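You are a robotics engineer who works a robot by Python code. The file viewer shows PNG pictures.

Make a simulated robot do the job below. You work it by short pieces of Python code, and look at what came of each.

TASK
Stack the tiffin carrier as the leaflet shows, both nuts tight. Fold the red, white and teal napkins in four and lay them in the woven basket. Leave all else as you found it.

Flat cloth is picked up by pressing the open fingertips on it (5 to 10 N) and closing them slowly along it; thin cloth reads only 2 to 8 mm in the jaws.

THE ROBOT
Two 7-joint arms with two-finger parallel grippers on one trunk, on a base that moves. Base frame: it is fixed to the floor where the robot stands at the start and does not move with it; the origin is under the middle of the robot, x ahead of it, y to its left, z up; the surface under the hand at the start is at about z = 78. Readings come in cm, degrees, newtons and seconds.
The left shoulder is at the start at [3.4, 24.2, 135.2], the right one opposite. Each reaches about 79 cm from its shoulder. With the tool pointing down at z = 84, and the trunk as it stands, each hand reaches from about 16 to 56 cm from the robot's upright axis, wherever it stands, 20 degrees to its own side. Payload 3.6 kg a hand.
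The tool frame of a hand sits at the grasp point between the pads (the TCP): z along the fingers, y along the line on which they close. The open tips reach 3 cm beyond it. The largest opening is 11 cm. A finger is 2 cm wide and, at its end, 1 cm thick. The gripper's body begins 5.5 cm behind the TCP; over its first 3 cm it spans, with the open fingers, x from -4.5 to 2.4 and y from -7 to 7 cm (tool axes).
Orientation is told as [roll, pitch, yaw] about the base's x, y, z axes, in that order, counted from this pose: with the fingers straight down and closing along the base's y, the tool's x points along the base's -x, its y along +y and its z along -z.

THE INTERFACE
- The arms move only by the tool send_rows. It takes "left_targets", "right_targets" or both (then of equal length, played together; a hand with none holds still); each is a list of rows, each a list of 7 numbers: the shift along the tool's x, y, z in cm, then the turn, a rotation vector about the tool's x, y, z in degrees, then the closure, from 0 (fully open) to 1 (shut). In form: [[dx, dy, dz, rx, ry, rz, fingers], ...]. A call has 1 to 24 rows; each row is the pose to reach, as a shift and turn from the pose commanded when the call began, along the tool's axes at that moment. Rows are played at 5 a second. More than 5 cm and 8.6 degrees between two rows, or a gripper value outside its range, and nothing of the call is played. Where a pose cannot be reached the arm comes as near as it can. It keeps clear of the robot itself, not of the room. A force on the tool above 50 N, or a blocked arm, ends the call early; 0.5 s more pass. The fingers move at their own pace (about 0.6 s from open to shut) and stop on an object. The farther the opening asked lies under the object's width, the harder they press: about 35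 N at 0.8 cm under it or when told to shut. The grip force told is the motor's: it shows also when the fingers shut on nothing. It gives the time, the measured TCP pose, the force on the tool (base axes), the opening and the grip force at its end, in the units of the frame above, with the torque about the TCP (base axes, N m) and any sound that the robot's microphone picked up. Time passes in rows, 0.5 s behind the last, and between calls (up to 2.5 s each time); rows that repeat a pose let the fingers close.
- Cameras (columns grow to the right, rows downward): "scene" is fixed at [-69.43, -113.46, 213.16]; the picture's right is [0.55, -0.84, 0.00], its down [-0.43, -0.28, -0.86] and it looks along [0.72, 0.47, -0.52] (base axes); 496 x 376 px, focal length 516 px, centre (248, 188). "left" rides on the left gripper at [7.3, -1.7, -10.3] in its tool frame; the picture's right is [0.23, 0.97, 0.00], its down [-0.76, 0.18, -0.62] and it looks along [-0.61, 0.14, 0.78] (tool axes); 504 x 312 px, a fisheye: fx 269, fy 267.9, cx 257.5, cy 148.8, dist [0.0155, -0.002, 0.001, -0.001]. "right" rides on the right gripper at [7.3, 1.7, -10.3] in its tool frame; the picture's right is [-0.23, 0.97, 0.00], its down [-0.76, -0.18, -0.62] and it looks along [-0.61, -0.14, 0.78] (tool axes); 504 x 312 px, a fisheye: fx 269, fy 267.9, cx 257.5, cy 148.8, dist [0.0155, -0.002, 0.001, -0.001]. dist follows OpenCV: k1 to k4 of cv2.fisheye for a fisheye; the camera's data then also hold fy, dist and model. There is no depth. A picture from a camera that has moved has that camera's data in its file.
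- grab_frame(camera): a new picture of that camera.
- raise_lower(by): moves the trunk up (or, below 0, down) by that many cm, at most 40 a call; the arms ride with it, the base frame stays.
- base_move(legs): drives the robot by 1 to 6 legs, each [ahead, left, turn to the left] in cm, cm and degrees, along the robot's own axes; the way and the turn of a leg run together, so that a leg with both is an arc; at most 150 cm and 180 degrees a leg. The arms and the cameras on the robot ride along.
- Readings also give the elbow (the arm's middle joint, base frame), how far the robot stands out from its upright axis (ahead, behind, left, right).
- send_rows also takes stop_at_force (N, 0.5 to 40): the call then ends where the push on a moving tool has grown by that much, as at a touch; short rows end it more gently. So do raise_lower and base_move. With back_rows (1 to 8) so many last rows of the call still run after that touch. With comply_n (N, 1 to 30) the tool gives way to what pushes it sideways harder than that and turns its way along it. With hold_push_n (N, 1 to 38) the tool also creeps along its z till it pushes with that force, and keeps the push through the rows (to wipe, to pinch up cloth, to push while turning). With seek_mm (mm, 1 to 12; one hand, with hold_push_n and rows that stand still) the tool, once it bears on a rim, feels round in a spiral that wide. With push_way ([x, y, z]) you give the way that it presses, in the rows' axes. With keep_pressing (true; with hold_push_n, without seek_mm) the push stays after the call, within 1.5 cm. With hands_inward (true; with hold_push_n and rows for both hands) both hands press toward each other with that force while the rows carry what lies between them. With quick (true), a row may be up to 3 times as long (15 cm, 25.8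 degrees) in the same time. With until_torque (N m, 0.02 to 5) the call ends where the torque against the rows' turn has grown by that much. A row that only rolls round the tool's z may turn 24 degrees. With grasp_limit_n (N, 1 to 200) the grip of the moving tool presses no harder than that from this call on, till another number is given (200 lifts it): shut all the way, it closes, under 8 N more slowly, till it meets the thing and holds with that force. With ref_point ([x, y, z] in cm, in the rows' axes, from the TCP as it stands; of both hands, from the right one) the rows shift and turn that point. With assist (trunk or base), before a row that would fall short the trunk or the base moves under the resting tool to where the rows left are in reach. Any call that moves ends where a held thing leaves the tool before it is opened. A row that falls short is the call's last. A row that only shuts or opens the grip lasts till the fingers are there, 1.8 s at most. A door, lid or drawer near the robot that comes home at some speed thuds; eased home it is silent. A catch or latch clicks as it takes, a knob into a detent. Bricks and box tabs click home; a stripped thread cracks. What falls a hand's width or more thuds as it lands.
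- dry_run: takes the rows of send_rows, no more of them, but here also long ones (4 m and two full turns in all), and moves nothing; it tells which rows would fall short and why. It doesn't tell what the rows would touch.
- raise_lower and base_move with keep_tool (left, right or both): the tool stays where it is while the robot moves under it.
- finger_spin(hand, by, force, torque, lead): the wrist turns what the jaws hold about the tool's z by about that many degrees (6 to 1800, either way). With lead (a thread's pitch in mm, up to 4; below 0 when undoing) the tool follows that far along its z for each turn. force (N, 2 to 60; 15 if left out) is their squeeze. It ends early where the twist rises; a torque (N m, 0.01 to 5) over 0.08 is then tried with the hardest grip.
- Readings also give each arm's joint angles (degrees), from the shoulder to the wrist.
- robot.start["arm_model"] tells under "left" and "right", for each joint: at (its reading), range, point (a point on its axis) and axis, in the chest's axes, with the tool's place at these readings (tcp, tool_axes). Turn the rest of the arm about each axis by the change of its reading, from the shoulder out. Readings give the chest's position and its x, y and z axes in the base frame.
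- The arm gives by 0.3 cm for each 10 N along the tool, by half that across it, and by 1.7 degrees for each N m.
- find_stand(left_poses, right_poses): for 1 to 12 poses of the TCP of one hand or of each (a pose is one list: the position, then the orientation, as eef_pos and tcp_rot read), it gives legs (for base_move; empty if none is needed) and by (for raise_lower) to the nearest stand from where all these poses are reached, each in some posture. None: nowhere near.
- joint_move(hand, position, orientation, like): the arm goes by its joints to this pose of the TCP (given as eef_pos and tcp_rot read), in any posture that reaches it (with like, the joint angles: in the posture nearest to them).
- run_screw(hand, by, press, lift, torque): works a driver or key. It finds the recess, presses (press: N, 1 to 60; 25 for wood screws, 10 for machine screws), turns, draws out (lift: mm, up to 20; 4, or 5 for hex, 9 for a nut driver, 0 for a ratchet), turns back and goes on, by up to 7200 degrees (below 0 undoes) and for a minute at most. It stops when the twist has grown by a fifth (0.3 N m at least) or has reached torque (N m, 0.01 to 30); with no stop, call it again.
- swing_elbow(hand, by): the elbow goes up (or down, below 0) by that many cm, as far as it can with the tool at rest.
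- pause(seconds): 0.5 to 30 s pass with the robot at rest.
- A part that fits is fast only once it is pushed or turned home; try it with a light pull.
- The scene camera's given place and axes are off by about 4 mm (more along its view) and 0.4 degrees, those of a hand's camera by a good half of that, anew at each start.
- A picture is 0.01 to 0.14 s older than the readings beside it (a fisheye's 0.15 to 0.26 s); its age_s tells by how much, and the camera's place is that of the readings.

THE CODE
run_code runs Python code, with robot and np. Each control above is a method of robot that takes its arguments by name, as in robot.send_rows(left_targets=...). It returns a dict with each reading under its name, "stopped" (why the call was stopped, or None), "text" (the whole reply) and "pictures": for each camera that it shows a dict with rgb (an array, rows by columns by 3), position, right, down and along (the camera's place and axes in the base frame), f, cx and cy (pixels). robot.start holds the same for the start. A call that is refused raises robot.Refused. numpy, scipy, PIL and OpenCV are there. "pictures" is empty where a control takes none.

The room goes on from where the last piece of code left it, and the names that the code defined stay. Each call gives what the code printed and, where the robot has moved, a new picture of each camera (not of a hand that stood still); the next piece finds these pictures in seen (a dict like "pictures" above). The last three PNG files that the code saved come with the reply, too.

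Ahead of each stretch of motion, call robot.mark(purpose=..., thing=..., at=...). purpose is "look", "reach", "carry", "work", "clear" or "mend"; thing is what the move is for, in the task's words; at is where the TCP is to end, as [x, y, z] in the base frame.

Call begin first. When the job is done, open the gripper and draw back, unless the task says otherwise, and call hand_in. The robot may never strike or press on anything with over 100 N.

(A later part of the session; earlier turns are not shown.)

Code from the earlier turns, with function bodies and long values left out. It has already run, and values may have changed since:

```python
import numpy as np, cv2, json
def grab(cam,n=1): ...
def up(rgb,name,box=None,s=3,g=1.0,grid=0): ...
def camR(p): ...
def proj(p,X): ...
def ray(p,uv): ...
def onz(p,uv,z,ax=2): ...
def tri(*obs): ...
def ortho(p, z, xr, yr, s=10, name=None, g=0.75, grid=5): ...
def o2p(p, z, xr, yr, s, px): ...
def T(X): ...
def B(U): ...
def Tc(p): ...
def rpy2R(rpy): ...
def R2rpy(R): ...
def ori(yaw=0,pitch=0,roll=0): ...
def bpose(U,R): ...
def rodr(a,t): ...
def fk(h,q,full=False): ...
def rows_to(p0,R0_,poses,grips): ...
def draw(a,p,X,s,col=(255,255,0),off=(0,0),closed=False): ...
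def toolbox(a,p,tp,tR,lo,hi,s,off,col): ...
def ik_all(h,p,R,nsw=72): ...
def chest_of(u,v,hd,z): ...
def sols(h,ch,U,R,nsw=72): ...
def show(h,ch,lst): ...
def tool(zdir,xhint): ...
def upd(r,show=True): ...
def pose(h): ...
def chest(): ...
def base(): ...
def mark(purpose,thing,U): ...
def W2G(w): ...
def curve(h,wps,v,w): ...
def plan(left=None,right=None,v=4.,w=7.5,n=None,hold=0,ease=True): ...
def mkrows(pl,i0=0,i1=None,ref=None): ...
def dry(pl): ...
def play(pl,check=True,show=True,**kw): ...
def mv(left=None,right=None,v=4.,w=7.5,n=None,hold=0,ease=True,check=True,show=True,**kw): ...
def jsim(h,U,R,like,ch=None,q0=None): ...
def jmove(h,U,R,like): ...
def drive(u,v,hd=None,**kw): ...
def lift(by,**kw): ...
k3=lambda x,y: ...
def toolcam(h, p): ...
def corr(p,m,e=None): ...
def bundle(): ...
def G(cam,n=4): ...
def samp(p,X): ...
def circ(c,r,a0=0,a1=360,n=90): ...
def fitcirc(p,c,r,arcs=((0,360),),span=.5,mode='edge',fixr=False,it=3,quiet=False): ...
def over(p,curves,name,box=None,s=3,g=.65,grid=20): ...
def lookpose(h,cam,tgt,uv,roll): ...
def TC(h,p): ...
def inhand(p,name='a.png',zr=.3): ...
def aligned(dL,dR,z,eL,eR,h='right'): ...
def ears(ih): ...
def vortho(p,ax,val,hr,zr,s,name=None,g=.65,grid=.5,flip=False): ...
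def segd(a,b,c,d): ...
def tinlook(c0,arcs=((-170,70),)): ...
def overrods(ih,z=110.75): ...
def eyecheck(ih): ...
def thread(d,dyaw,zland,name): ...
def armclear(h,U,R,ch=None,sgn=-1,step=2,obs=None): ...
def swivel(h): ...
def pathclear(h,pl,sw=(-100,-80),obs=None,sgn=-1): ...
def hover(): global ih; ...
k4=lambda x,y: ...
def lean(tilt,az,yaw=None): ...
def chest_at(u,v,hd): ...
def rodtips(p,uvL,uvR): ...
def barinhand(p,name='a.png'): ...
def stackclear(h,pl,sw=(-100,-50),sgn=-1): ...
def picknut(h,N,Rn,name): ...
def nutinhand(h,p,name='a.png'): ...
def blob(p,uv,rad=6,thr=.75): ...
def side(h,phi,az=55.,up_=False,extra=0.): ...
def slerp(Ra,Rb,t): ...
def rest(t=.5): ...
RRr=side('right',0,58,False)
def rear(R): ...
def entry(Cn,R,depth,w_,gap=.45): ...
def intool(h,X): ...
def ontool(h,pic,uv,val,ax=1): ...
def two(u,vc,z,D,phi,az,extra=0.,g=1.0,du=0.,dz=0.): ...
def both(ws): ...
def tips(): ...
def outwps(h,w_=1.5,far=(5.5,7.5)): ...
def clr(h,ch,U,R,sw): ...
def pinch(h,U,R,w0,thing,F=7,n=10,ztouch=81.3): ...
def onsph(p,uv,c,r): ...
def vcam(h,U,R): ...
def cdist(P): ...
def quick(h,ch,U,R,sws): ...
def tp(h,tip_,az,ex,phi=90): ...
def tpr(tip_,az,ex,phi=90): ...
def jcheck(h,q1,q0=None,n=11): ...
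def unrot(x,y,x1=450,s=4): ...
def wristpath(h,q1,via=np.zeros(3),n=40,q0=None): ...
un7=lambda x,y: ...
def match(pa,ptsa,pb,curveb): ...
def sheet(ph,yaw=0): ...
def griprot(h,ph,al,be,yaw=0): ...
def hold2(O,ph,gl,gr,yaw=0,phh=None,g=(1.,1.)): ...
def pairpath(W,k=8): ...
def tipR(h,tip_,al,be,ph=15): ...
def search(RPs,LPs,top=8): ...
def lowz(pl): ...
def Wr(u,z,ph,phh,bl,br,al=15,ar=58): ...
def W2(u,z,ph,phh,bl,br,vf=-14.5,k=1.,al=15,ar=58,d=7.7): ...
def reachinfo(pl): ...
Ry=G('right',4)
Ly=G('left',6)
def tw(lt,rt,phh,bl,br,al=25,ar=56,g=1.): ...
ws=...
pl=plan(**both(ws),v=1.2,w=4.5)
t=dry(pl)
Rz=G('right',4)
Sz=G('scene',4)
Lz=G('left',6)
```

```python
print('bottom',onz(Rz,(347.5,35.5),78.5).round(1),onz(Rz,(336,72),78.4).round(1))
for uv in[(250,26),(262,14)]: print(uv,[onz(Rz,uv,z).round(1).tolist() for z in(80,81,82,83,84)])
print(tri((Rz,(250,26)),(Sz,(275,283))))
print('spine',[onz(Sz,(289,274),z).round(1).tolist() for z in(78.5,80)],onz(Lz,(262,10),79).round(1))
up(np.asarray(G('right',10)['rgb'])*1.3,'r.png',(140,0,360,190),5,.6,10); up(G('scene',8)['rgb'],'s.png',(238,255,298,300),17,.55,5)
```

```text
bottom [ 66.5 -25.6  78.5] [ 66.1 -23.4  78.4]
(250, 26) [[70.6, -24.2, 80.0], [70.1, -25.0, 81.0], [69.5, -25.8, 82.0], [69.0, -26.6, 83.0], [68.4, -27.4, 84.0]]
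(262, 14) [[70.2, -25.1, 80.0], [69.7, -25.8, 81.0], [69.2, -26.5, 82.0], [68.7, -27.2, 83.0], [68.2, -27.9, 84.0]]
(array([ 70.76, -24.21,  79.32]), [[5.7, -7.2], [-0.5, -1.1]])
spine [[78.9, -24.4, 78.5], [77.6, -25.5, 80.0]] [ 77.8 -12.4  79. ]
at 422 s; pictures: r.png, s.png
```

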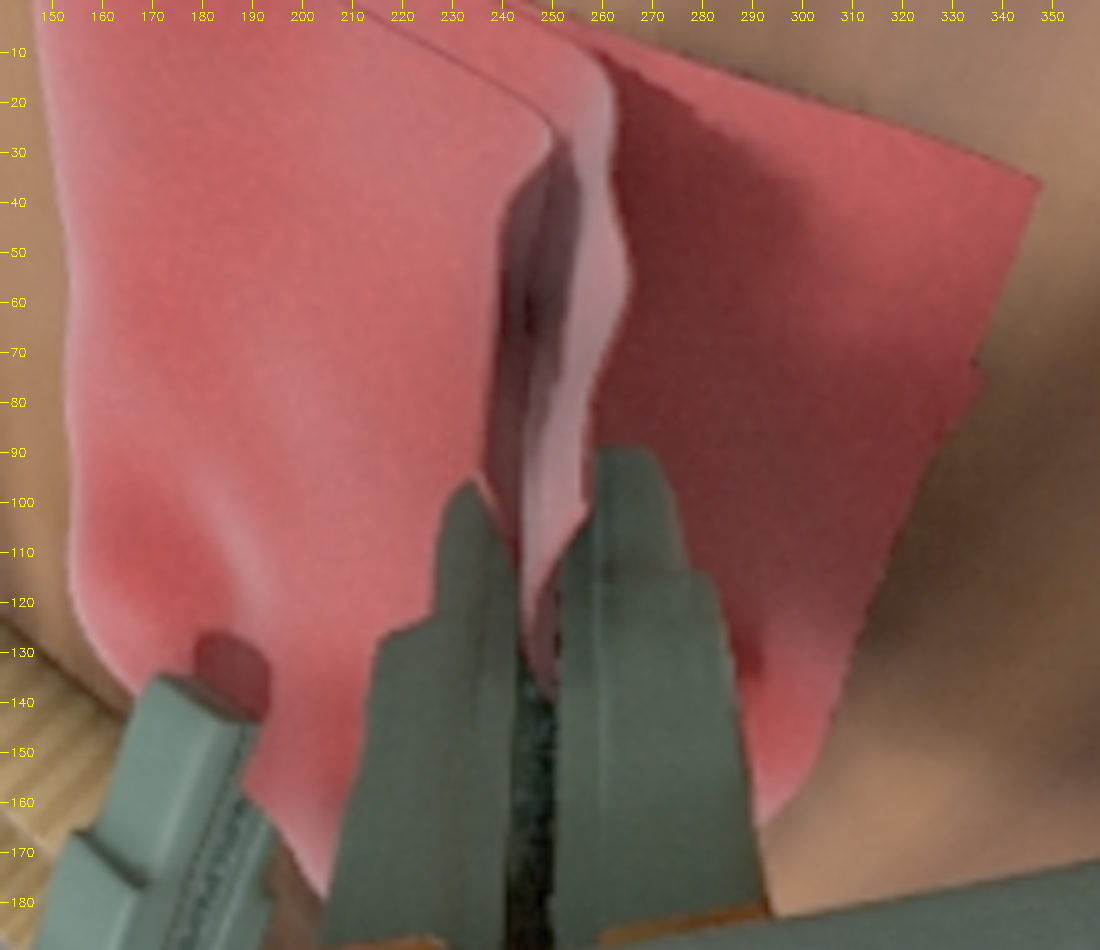

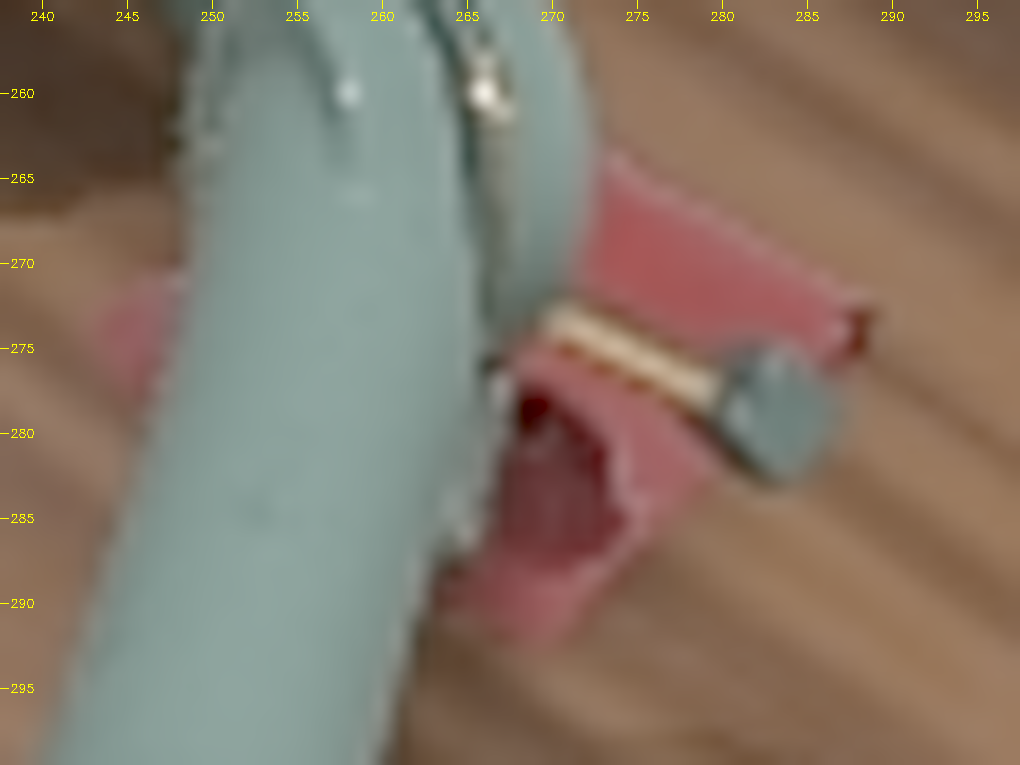

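```python
def slideout(h,w_=1.5,far=(6.,7.5)):
    p,R=pose(h); d=-R[:,2].copy(); d[2]=0; d/=np.linalg.norm(d); g=W2G(w_); zz=np.array([0,0,1.])
    return [(p+.15*d+.15*zz,R,g),(p+1.7*d+.8*zz,R,g),(p+4.2*d+2.6*zz,R,g),(p+far[0]*d+far[1]*zz,R,g)]
wl=slideout('left'); wr=slideout('right'); wr[-1]=(wr[-1][0]+[1.5,-3,0],wr[-1][1],wr[-1][2])
mark('clear','red napkin',wr[-1][0])
pl=plan(left=wl,right=wr,v=1.4); stackclear('right',pl,(-60,-10),0); stackclear('left',pl,(80,130),0); print(dry(pl))
r=mv(left=wl[:1],right=wr[:1],n=2,hold=1,check=False,show=False)
r=mv(left=wl[1:],right=wr[1:],v=1.4); rest()
RA=G('right',6);LA=G('left',6);SA=G('scene',6)
up(np.asarray(RA['rgb'])*1.2,'r.png',None,2,.5,0);up(np.asarray(LA['rgb'])*1.3,'l.png',None,2,.5,0);up(SA['rgb'],'s.png',(225,240,305,305),13,.6,10)
```

```text
arm/wrist/body: 5.9/6.8/8.5 6.3/6.8/8.5 6.9/6.8/8.1 7.5/6.8/7.6 8.1/7.3/7.8 8.8/8.0/8.4 9.6/8.8/9.1 10.4/9.7/9.8 11.3/10.6/10.7 11.6/11.0/11.0
  arm/wrist/body: 13.3/11.6/11.7 13.4/11.7/11.7 13.9/12.1/11.7 14.2/12.4/11.7 14.6/12.8/11.7 14.9/13.1/11.8 15.1/13.3/11.9 15.3/13.5/11.9 15.5/13.7/12.0 15.6/13.8/12.0
every row is in reach
t=424.9 stopped=None
 l p[70.84 -5.9  91.54] rpy[  40.6   -7.3 -154.6] F[ 1.5 -0.5 -0.4] M[ 0.02  0.13 -0.12] w1.53 g0 q[  97   46 -115  101  -97   28   86] e[ 55  29 118]
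 r p[ 64.36 -27.99  90.54] rpy[-37.1  -4.3 124. ] F[0.2 0.  0.2] M[-0.01  0.03  0.03] w1.52 g0 q[ 42  29 -42 105  74 -87 -63] e[ 31 -49  98]
 {"left joints allow a turn about the tool's z of": [260.0, -90.0], "right joints allow a turn about the tool's z of": [250.0, -110.0]}
at 425 s; pictures: scene, right, left, r.png, l.png, s.png
```

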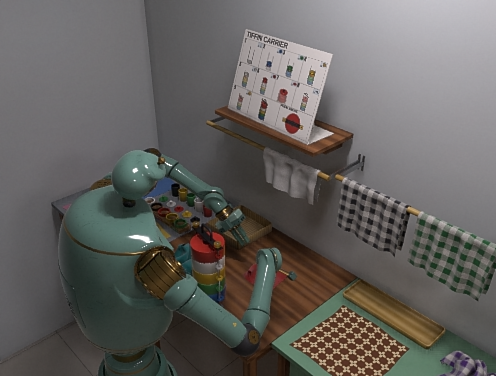

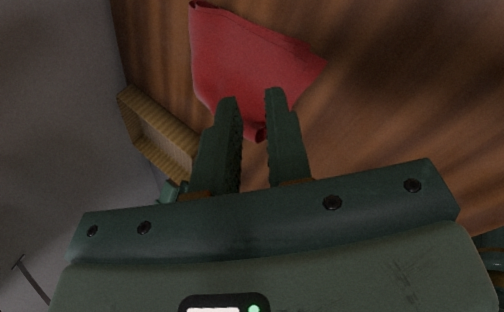

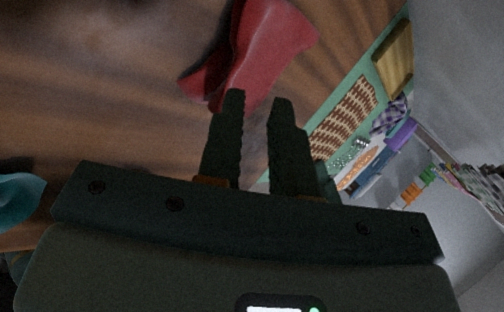

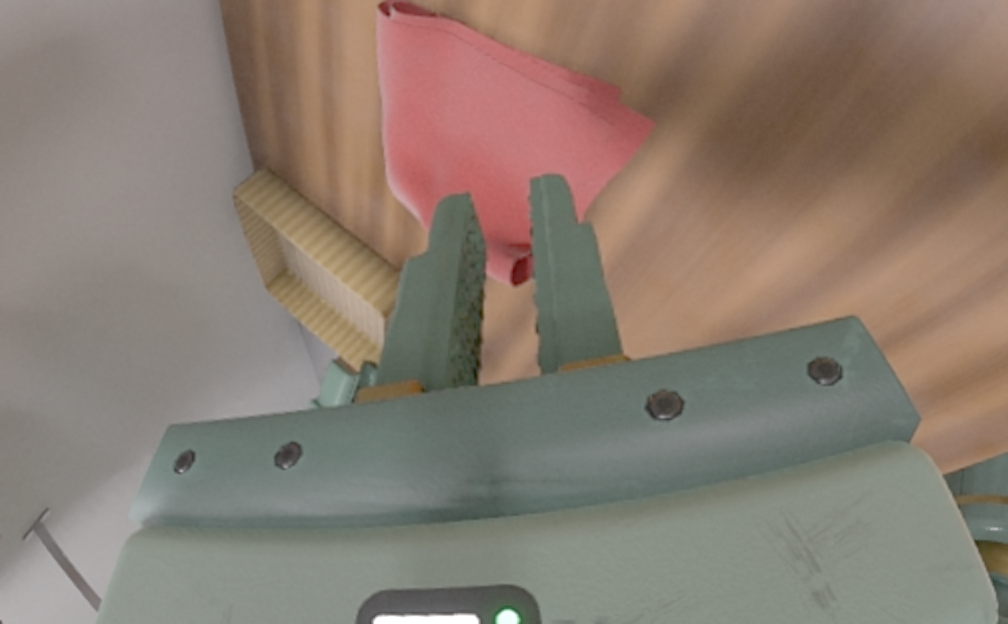

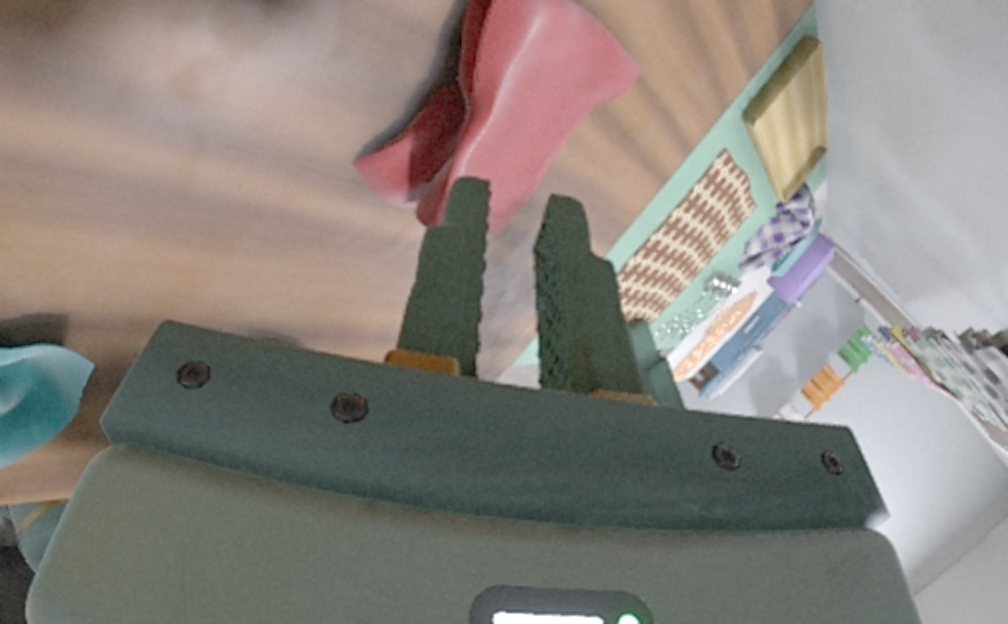

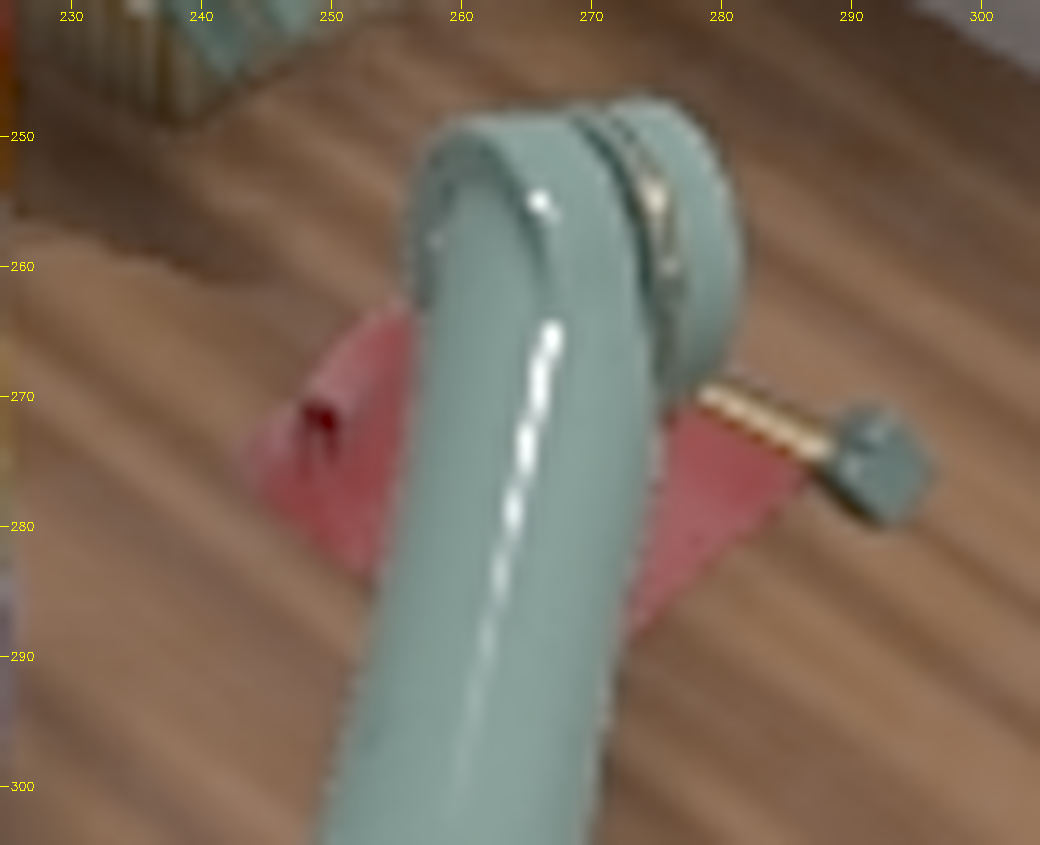

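```python
ortho(RA,78.8,(60,86),(-32,-4),34,'r.png',.5,2); ortho(LA,79,(60,86),(-32,-4),34,'l.png',.45,2)
for st in[(17.3,-12,-21),(17.3,-12,-25)]:
    ch=chest_at(*st); print(st,[(nm,clr('left',ch,U,R,(70,120))) for nm,U,R in[('pinch',[78,-19.5,81],ori(90)),('turn',[84.5,-9,85],lean(6,0,160)),('rim',[85.3,1,89],lean(8,0,180)),('end',[85.3,18,83],lean(8,0,180))]])
    show('left',ch,[('pinch',[78,-19.5,81],ori(90)),('end',[85.3,18,83],lean(8,0,180))])
```

```text
(17.3, -12, -21) [('pinch', '57(2.8,m37)'), ('turn', '55(8.3,m49)'), ('rim', '52(13.1,m66)'), ('end', '54(15.7,m52)')]
pinch     | n25 m 13 q[  53  -10   -1   49   33 -117  157] e[ 53  -5 100] | n31 m 37 q[  78   14  -92   49 -125   86  -57] e[ 61   2 109]
end       | n53 m 39 q[  52   55  -46   62   90  -88 -133] e[ 55  25 107] | n52 m 52 q[  78   60  -94   62 -112   69    6] e[ 57  26 113]
(17.3, -12, -25) [('pinch', '55(3.6,m44)'), ('turn', '54(8.5,m52)'), ('rim', '51(12.5,m66)'), ('end', '53(14.8,m52)')]
pinch     | n18 m 14 q[  49   -9    5   58   32 -122  158] e[52 -7 99] | n31 m 44 q[  82   21 -102   58 -116   80  -49] e[ 63   3 111]
end       | n53 m 40 q[  42   60  -37   67   90  -89 -132] e[ 55  26 107] | n51 m 52 q[  74   67  -91   67 -112   68    8] e[ 58  26 114]
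at 425 s; pictures: r.png, l.png
```

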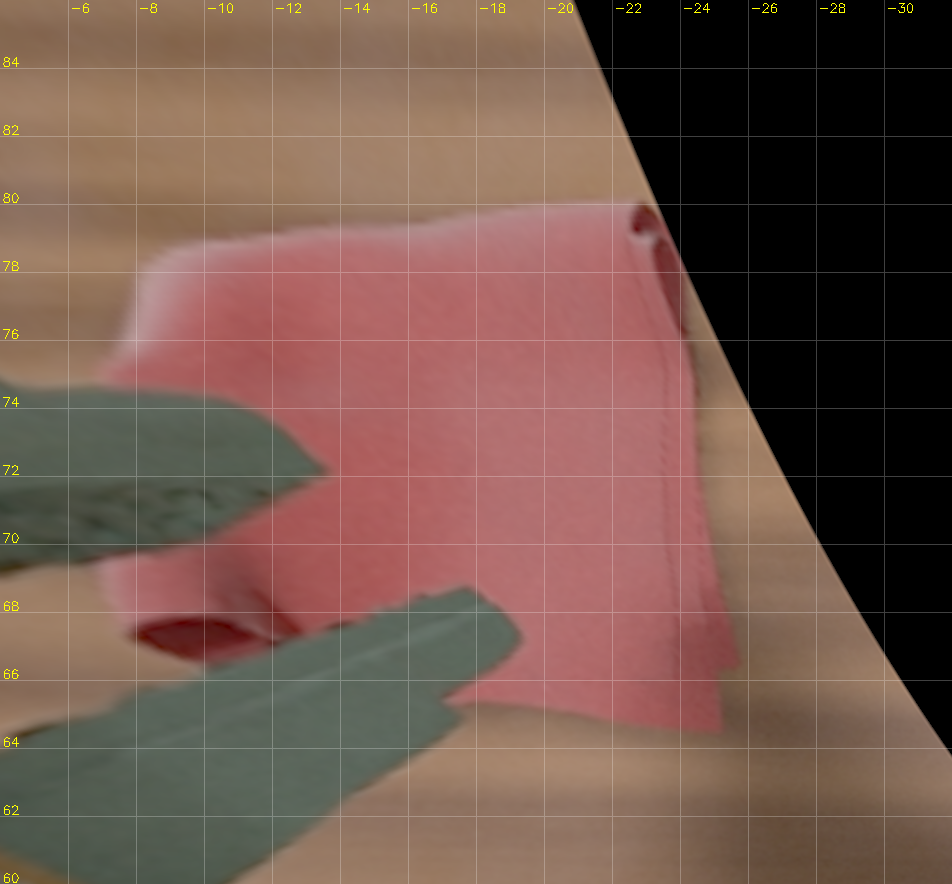

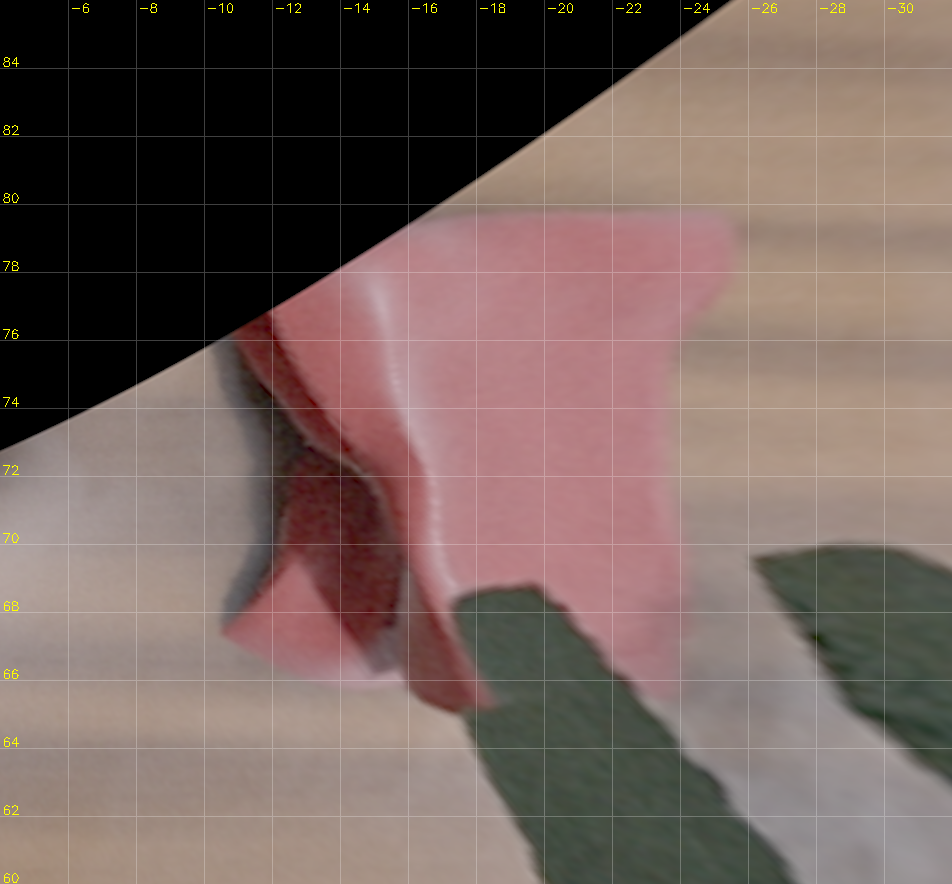

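```python
SP=np.array([78.9,-18.3]); Rsp=ori(96)
mark('reach','red napkin',[SP[0],SP[1],81.5])
drive(17.3,-12,-23)
pL,RL=pose('left'); pR,RR=pose('right')
wl=[([77.5,-17.5,90],slerp(RL,Rsp,.7),W2G(3.5)),([SP[0],SP[1],87],Rsp,W2G(4.3))]
wr=[([66,-44,102],slerp(RR,RRr,.5),W2G(3)),([71.5,-42,114.5],RRr,W2G(3.6))]
pl=plan(left=wl,right=wr,v=3.5,w=7.5); print(len(pl['left']),dry(pl)); lowz(pl)
stackclear('left',pl,(90,125),0); stackclear('right',pl,(-80,-20),0); print(swivel('left'))
```

```text
t=426.8 stopped=None
 l p[ 71.89 -20.39  91.55] rpy[  40.3   -6.9 -164.7] F[ 1.3 -0.9 -0.5] M[ 0.03  0.13 -0.12] w1.53 g0 q[  97   45 -115  101  -98   28   87] e[ 63  17 118]
 r p[ 61.6  -40.9   90.58] rpy[-37.1  -4.3 113.9] F[ 0.2 -0.3  0.2] M[0.01 0.02 0.03] w1.52 g0 q[ 42  29 -42 105  74 -87 -63] e[ 25 -56  98]
 base [ 17.13 -11.65 -23.2 ] chest [ 21.8  -13.94 120.1 ]
16 every row is in reach
  left lowest body z [91.1, 91.5, 91.9, 92.1, 92.3, 92.5, 92.8, 93.0, 93.2, 93.4, 93.6, 93.6, 93.4, 93.1, 92.7, 92.5]
  right lowest body z [91.2, 92.3, 93.5, 94.7, 95.9, 97.0, 97.4, 98.0, 98.6, 99.3, 100.1, 101.1, 102.1, 103.2, 104.5, 105.0]
  arm/wrist/body: 12.5/11.1/11.9 13.1/12.6/13.1 12.9/13.9/14.2 12.7/15.1/15.1 12.4/16.2/15.8 12.0/17.1/16.4 11.6/17.9/16.9 11.2/18.6/17.6 10.8/19.1/17.5 10.3/19.4/17.4 9.9/19.7/17.3 9.4/19.8/17.3 8.8/19.7/17.4 8.2/19.6/17.4 7.5/19.3/17.6 7.2/19.2/17.6
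  arm/wrist/body: 23.9/22.5/20.8 25.5/24.5/21.9 26.9/26.4/23.1 28.1/28.1/24.1 29.1/29.7/25.2 29.8/31.2/25.7 30.3/32.4/26.0 30.5/33.4/26.2 30.4/34.3/26.4 30.3/34.9/26.6 30.1/35.4/26.8 29.9/35.7/27.0 29.7/35.8/27.4 29.4/35.6/27.7 29.1/35.3/27.4 28.9/35.1/27.3
108.0
at 427 s; pictures: scene, right, left
```

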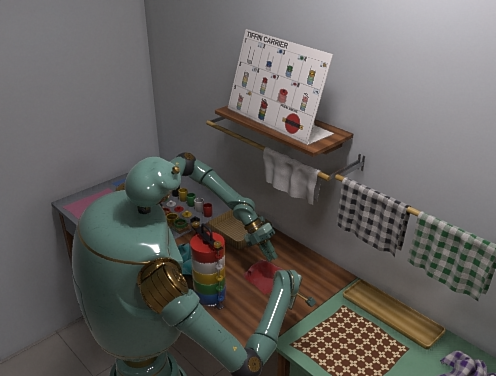

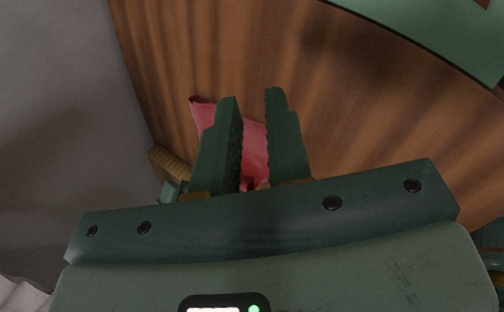

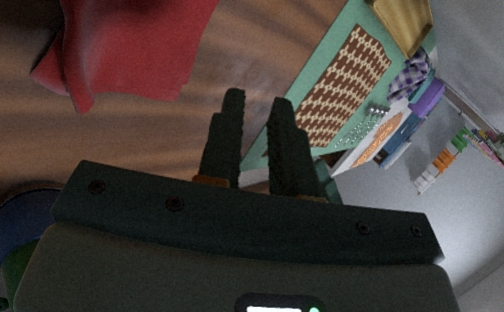

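```python
r=play(pl,check=False); rest()
LB=G('left',8);SB=G('scene',6);RB=G('right',4)
ortho(LB,79,(60,90),(-32,-2),30,'l.png',.45,2); up(np.asarray(LB['rgb'])*1.3,'r.png',None,2,.5,0); up(SB['rgb'],'s.png',(225,230,305,305),13,.6,10)
```

```text
t=431.1 stopped=None
 l p[ 78.89 -18.29  87.09] rpy[ 0.2  0.  96.2] F[ 0.4 -0.1  0.1] M[ 0.02  0.07 -0.01] w4.33 g0 q[  99   19 -123   62  -92   73  -43] e[ 64   3 119]
 r p[ 71.52 -41.88 114.53] rpy[-79.6 -89.8 137.8] F[0.5 0.1 0. ] M[ 0.05 -0.03  0.09] w3.62 g0 q[ 61  18 -25  72 133 -77 -40] e[ 35 -55 104]
 {"left joints allow a turn about the tool's z of": [120.0, -210.0], "right joints allow a turn about the tool's z of": [230.0, -150.0]}
at 432 s; pictures: scene, right, left, l.png, r.png, s.png
```

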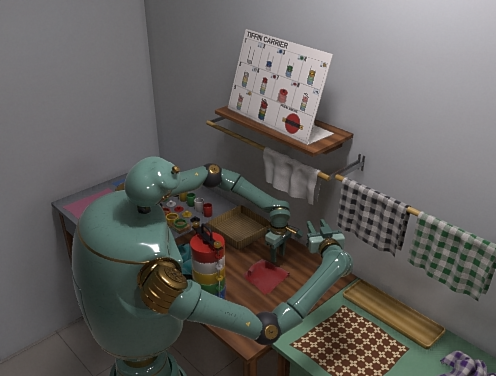

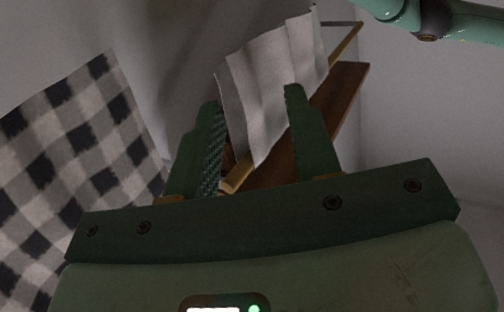

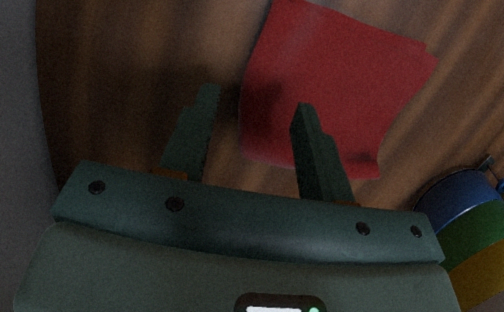

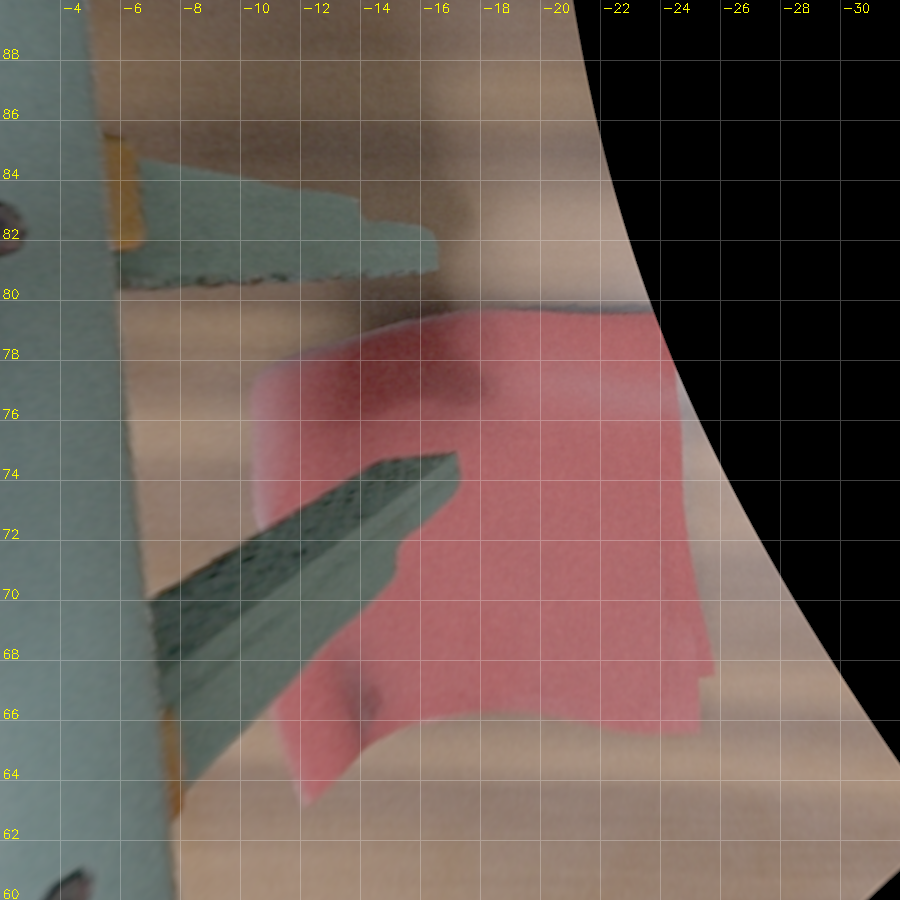

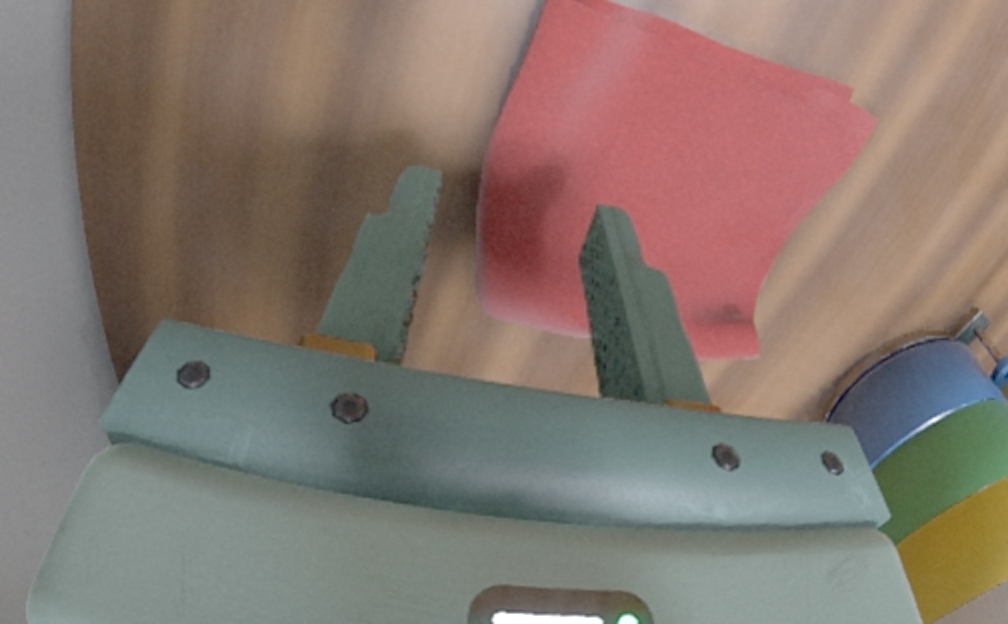

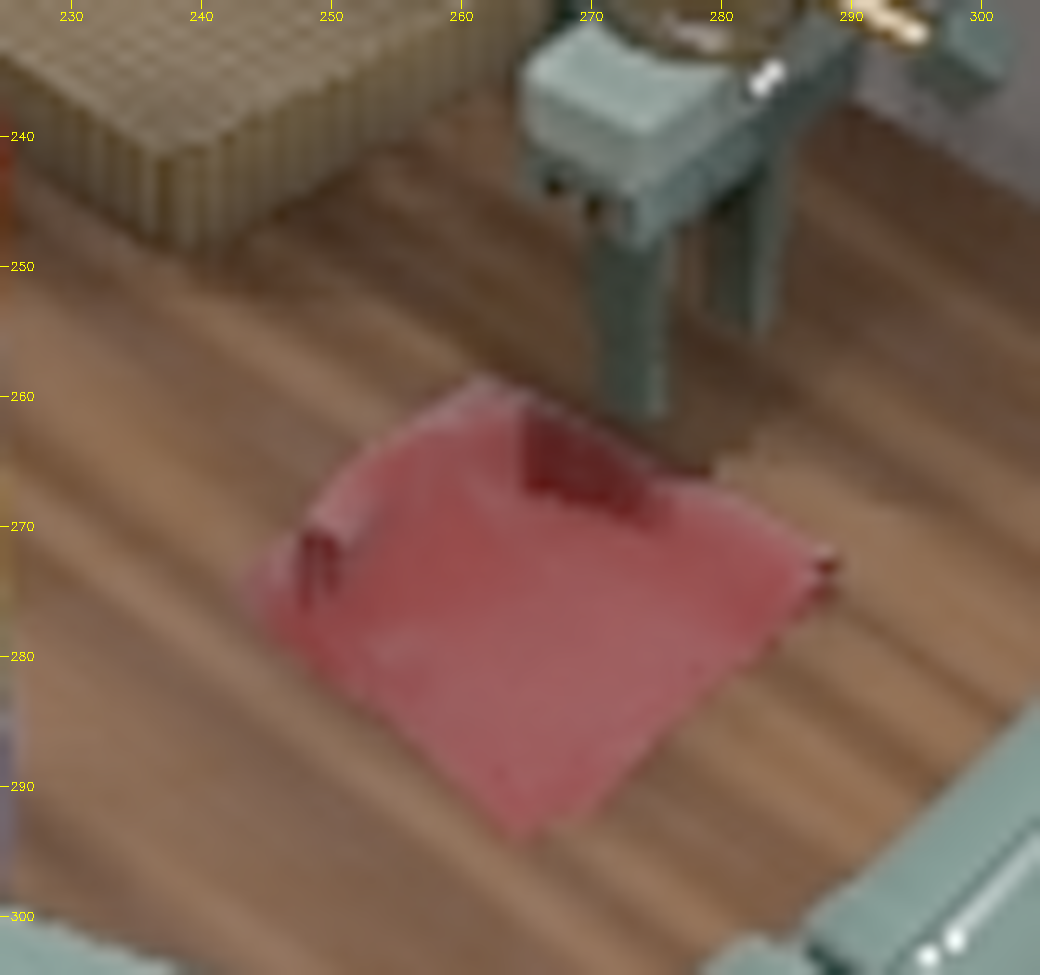

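```python
SP=np.array([79.0,-18.3]); Rsp=ori(94)
r=pinch('left',SP,Rsp,4.3,'red napkin',F=6,n=10,ztouch=81.45)
LC=G('left',6);SC=G('scene',6)
up(np.asarray(LC['rgb'])*1.3,'l.png',None,2,.5,0); up(SC['rgb'],'s.png',(225,230,305,305),13,.6,10)
```

```text
t=434.3 stopped=stopped in row 5 (left hand): the force on the tool changed by as much as was asked; the commanded pose now lies on the row's line, as far along as the tool got
 l p[ 79.03 -18.34  81.39] rpy[ 0.1  0.1 93.9] F[0.3 0.1 0.5] M[-0.01  0.05 -0.01] w4.33 g0 q[  91   15 -122   53  -92   69  -48] e[ 63   1 115]
 r p[ 71.5  -41.87 114.54] rpy[-79.8 -89.8 138. ] F[0.5 0.1 0. ] M[ 0.04 -0.04  0.1 ] w3.62 g0 q[ 61  18 -25  72 133 -77 -40] e[ 35 -55 104]
 {"left joints allow a turn about the tool's z of": [120.0, -220.0], 'stopped in row 5 (left hand)': "the force on the tool changed by as much as was asked; the commanded pose now lies on the row's line, as far along as the tool got"}
t=437.4 stopped=None
 l p[ 78.96 -18.39  81.32] rpy[-0.3  0.2 94. ] F[ 1.4 -0.1  5.9] M[0.02 0.13 0.  ] w0.80 g33 q[  91   16 -122   53  -93   69  -47] e[ 63   1 115]
 r p[ 71.48 -41.87 114.55] rpy[-81.1 -89.8 139.2] F[0.6 0.2 0.2] M[ 0.03 -0.02  0.09] w3.62 g0 q[ 61  18 -25  72 133 -77 -40] e[ 35 -55 104]
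 {"left joints allow a turn about the tool's z of": [120.0, -220.0]}
at 437 s; pictures: scene, left, l.png, s.png
```

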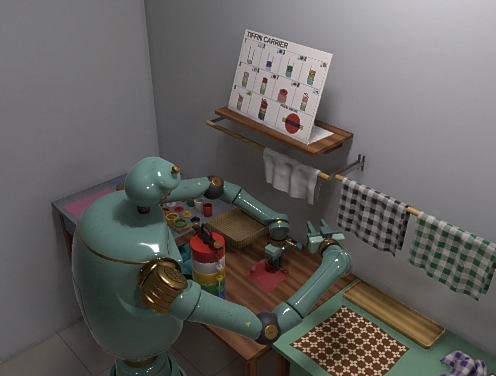

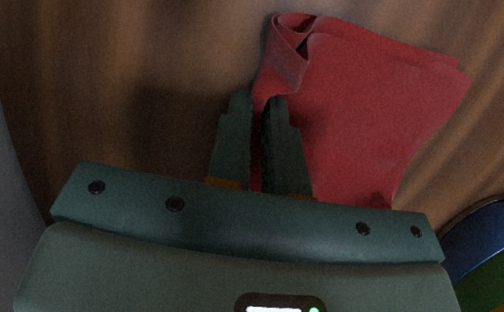

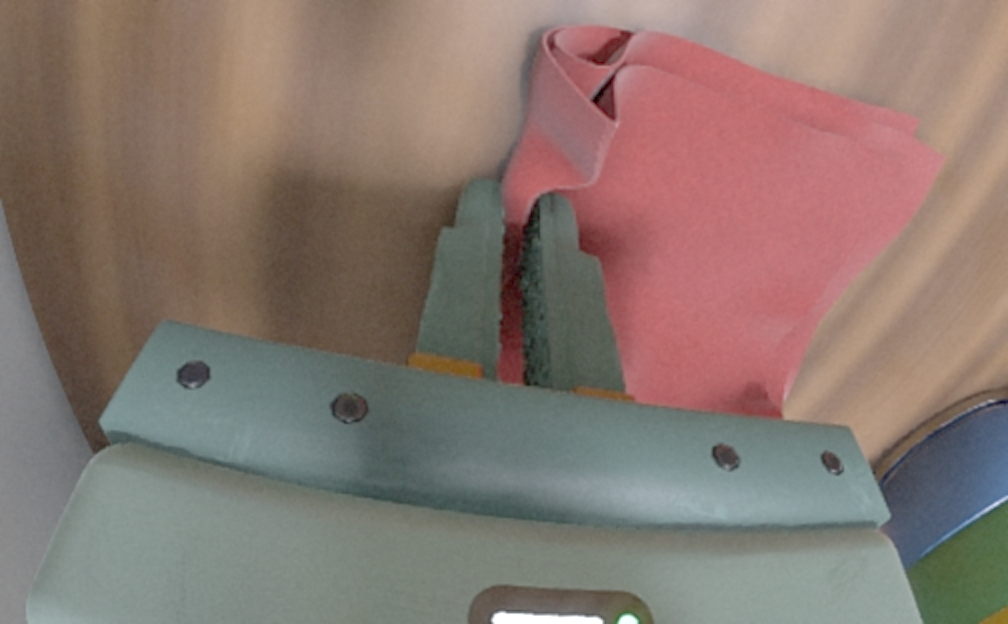

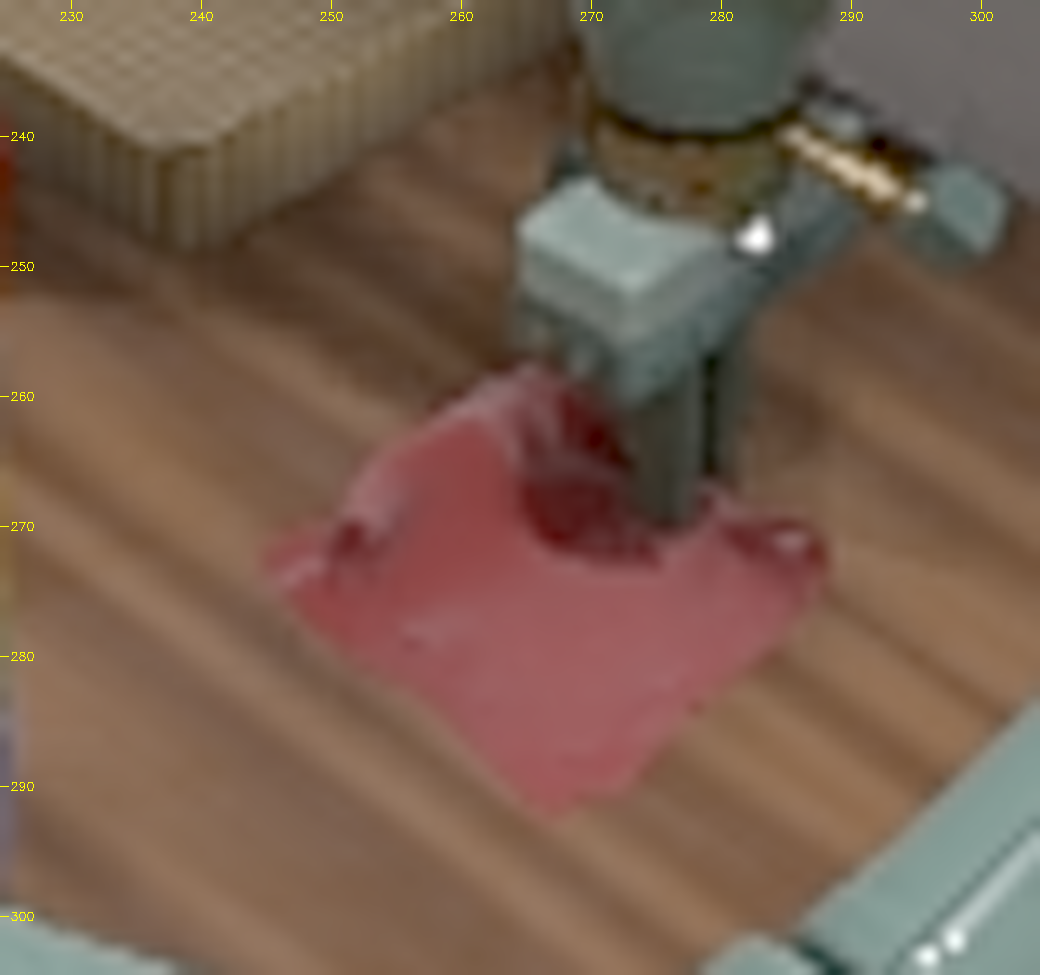

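```python
wl=[([82.2,-17.8,83.4],ori(104)),([85.2,-14,85.3],lean(2,0,135)),([86.1,-8,86.8],lean(5,0,168)),([85.8,-2.5,88.3],lean(7,0,180))]
pl=plan(left=wl,v=1.4,w=5.5); print(len(pl['left']),dry(pl)); stackclear('left',pl,(90,125),0); reachinfo(pl)
mark('carry','red napkin',wl[-1][0])
r=play(pl); rest()
LD=G('left',4);SD=G('scene',6)
up(np.asarray(LD['rgb'])*1.3,'l.png',None,2,.5,0); up(SD['rgb'],'s.png',(225,205,305,285),13,.6,10)
```

```text
20 every row is in reach
  arm/wrist/body: 4.9/19.8/18.4 4.7/21.0/19.6 4.6/22.0/20.6 4.6/22.6/21.3 4.7/23.0/21.9 5.0/23.4/22.5 5.3/23.7/23.0 5.7/23.9/23.5 6.2/24.0/23.9 6.8/24.1/24.3 7.3/24.1/24.7 7.9/24.1/25.1 8.5/24.1/25.4 9.1/24.1/25.5 9.7/24.1/25.5 10.3/24.1/25.5 11.0/24.1/25.6 11.7/24.2/25.6 12.3/24.2/25.7 12.6/24.3/25.8
  left reach [56.8, 57.5, 58.0, 58.3, 58.4, 58.5, 58.4, 58.3, 58.1, 57.8, 57.4, 57.1, 56.7, 56.3, 55.8, 55.2, 54.6, 54.0, 53.4, 53.1]
t=442.0 stopped=None
 l p[85.93 -2.46 88.02] rpy[ -0.2   6.7 180. ] F[ 0.4 -0.2 -0.4] M[ 0.03  0.05 -0.02] w0.26 g14 q[ 101   39 -124   67  -98   67   30] e[ 64  14 120]
 r p[ 71.53 -41.86 114.52] rpy[-76.7 -89.8 134.8] F[0.5 0.3 0. ] M[ 0.05 -0.04  0.1 ] w3.62 g0 q[ 61  18 -25  72 133 -77 -40] e[ 35 -55 104]
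 {"left joints allow a turn about the tool's z of": [200.0, -140.0]}
at 443 s; pictures: scene, right, left, l.png, s.png
```

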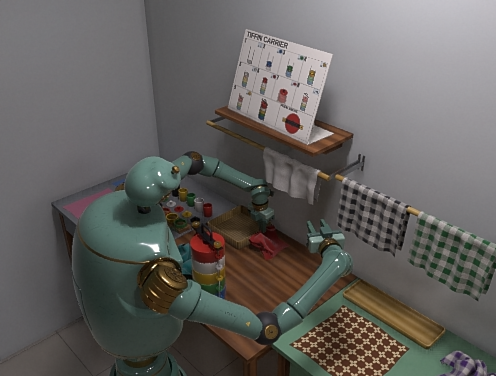

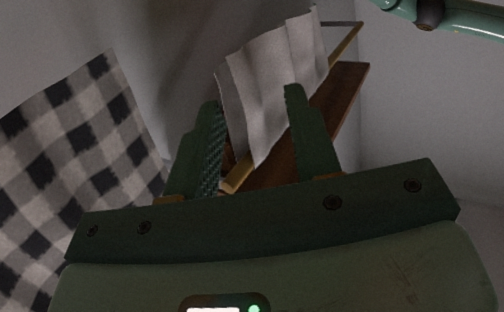

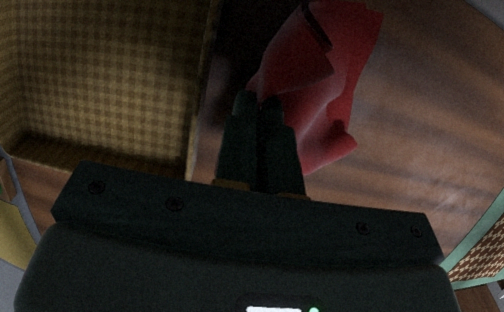

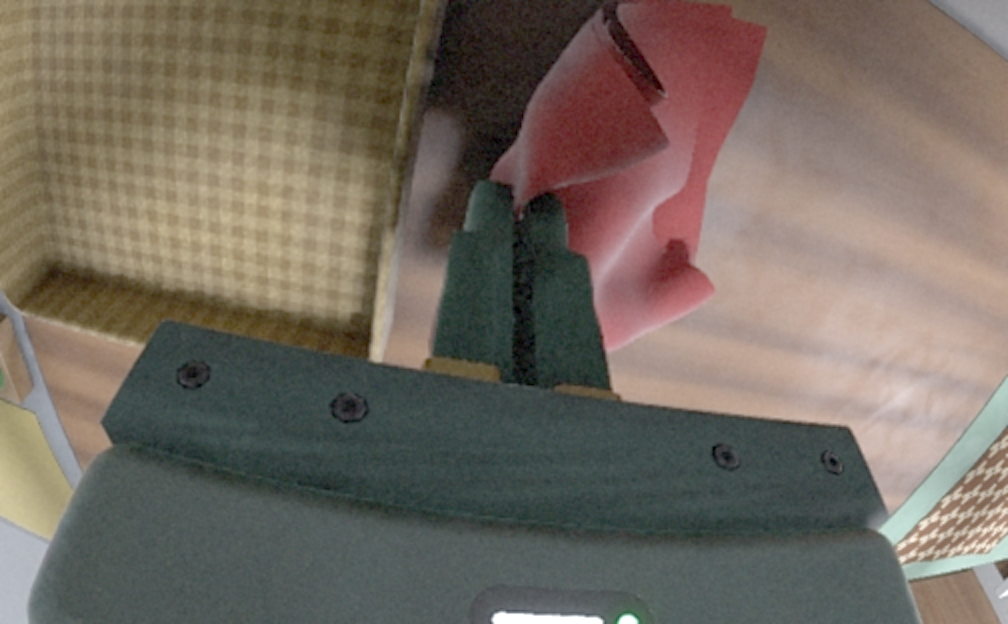

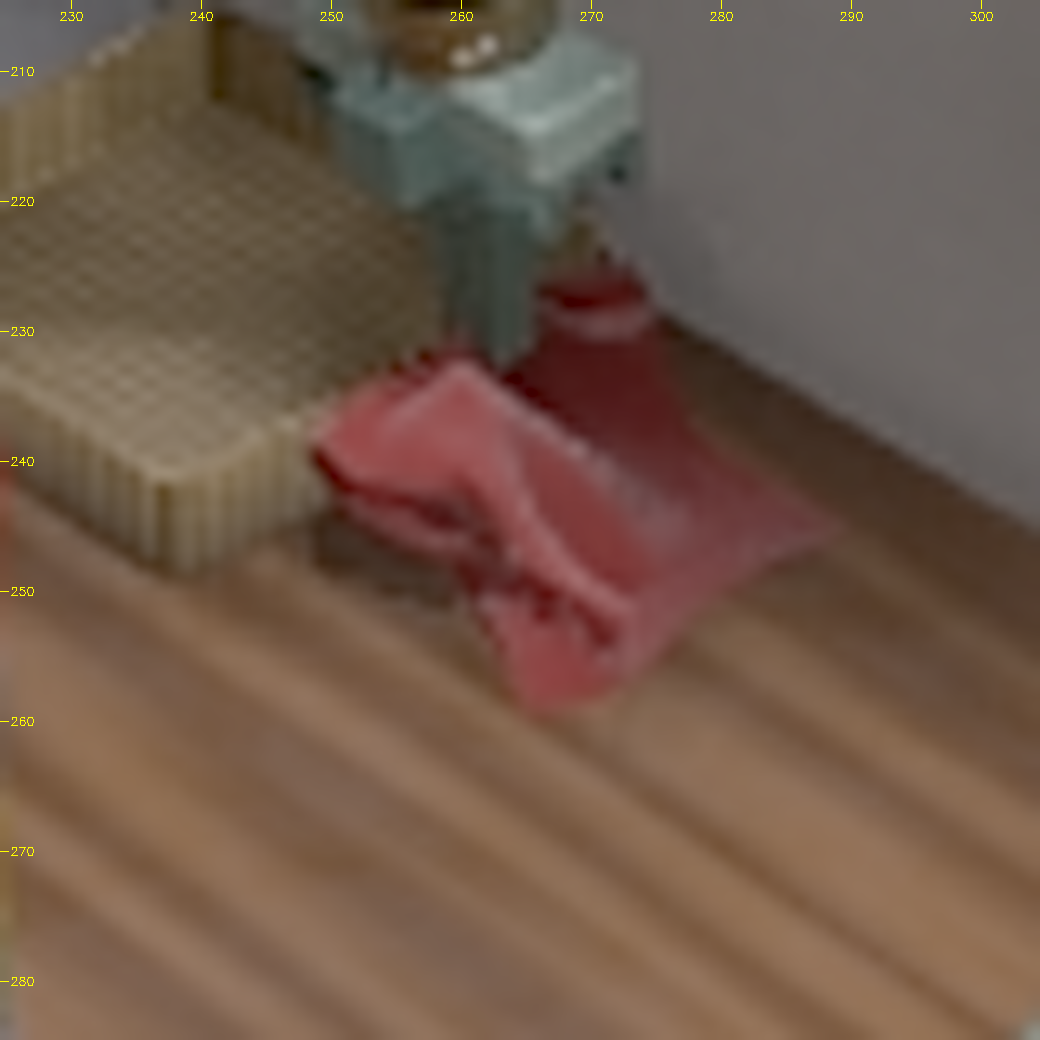

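```python
Rb_=lean(7,0,180)
wl=[([85.8,-.3,91.6],Rb_),([85.8,5,92],Rb_),([85.8,12,89.8],Rb_),([85.8,17,86.5],Rb_)]
pl=plan(left=wl,v=1.3,w=5.5); print(len(pl['left']),dry(pl)); reachinfo(pl)
mark('carry','red napkin',wl[-1][0])
r=play(pl); rest()
LE=G('left',4);SE=G('scene',6)
up(np.asarray(LE['rgb'])*1.3,'l.png',None,2,.5,0); up(SE['rgb'],'s.png',(205,185,285,265),13,.6,10)
```

```text
19 every row is in reach
  left reach [53.0, 52.6, 52.2, 51.9, 51.8, 51.6, 51.5, 51.4, 51.3, 51.4, 51.5, 51.6, 51.8, 52.0, 52.2, 52.5, 52.8, 53.2, 53.4]
t=446.8 stopped=None
 l p[85.8  17.01 86.39] rpy[  0.2   7.2 179.9] F[ 0.2 -0.4 -0.1] M[ 0.02  0.03 -0.02] w0.26 g14 q[ 100   61 -125   67  -95   63    9] e[ 59  25 119]
 r p[ 71.53 -41.87 114.53] rpy[-75.4 -89.8 133.5] F[0.5 0.2 0.2] M[ 0.03 -0.02  0.08] w3.62 g0 q[ 61  18 -25  72 133 -77 -40] e[ 35 -55 104]
 {"left joints allow a turn about the tool's z of": [180.0, -160.0]}
at 447 s; pictures: scene, left, l.png, s.png
```

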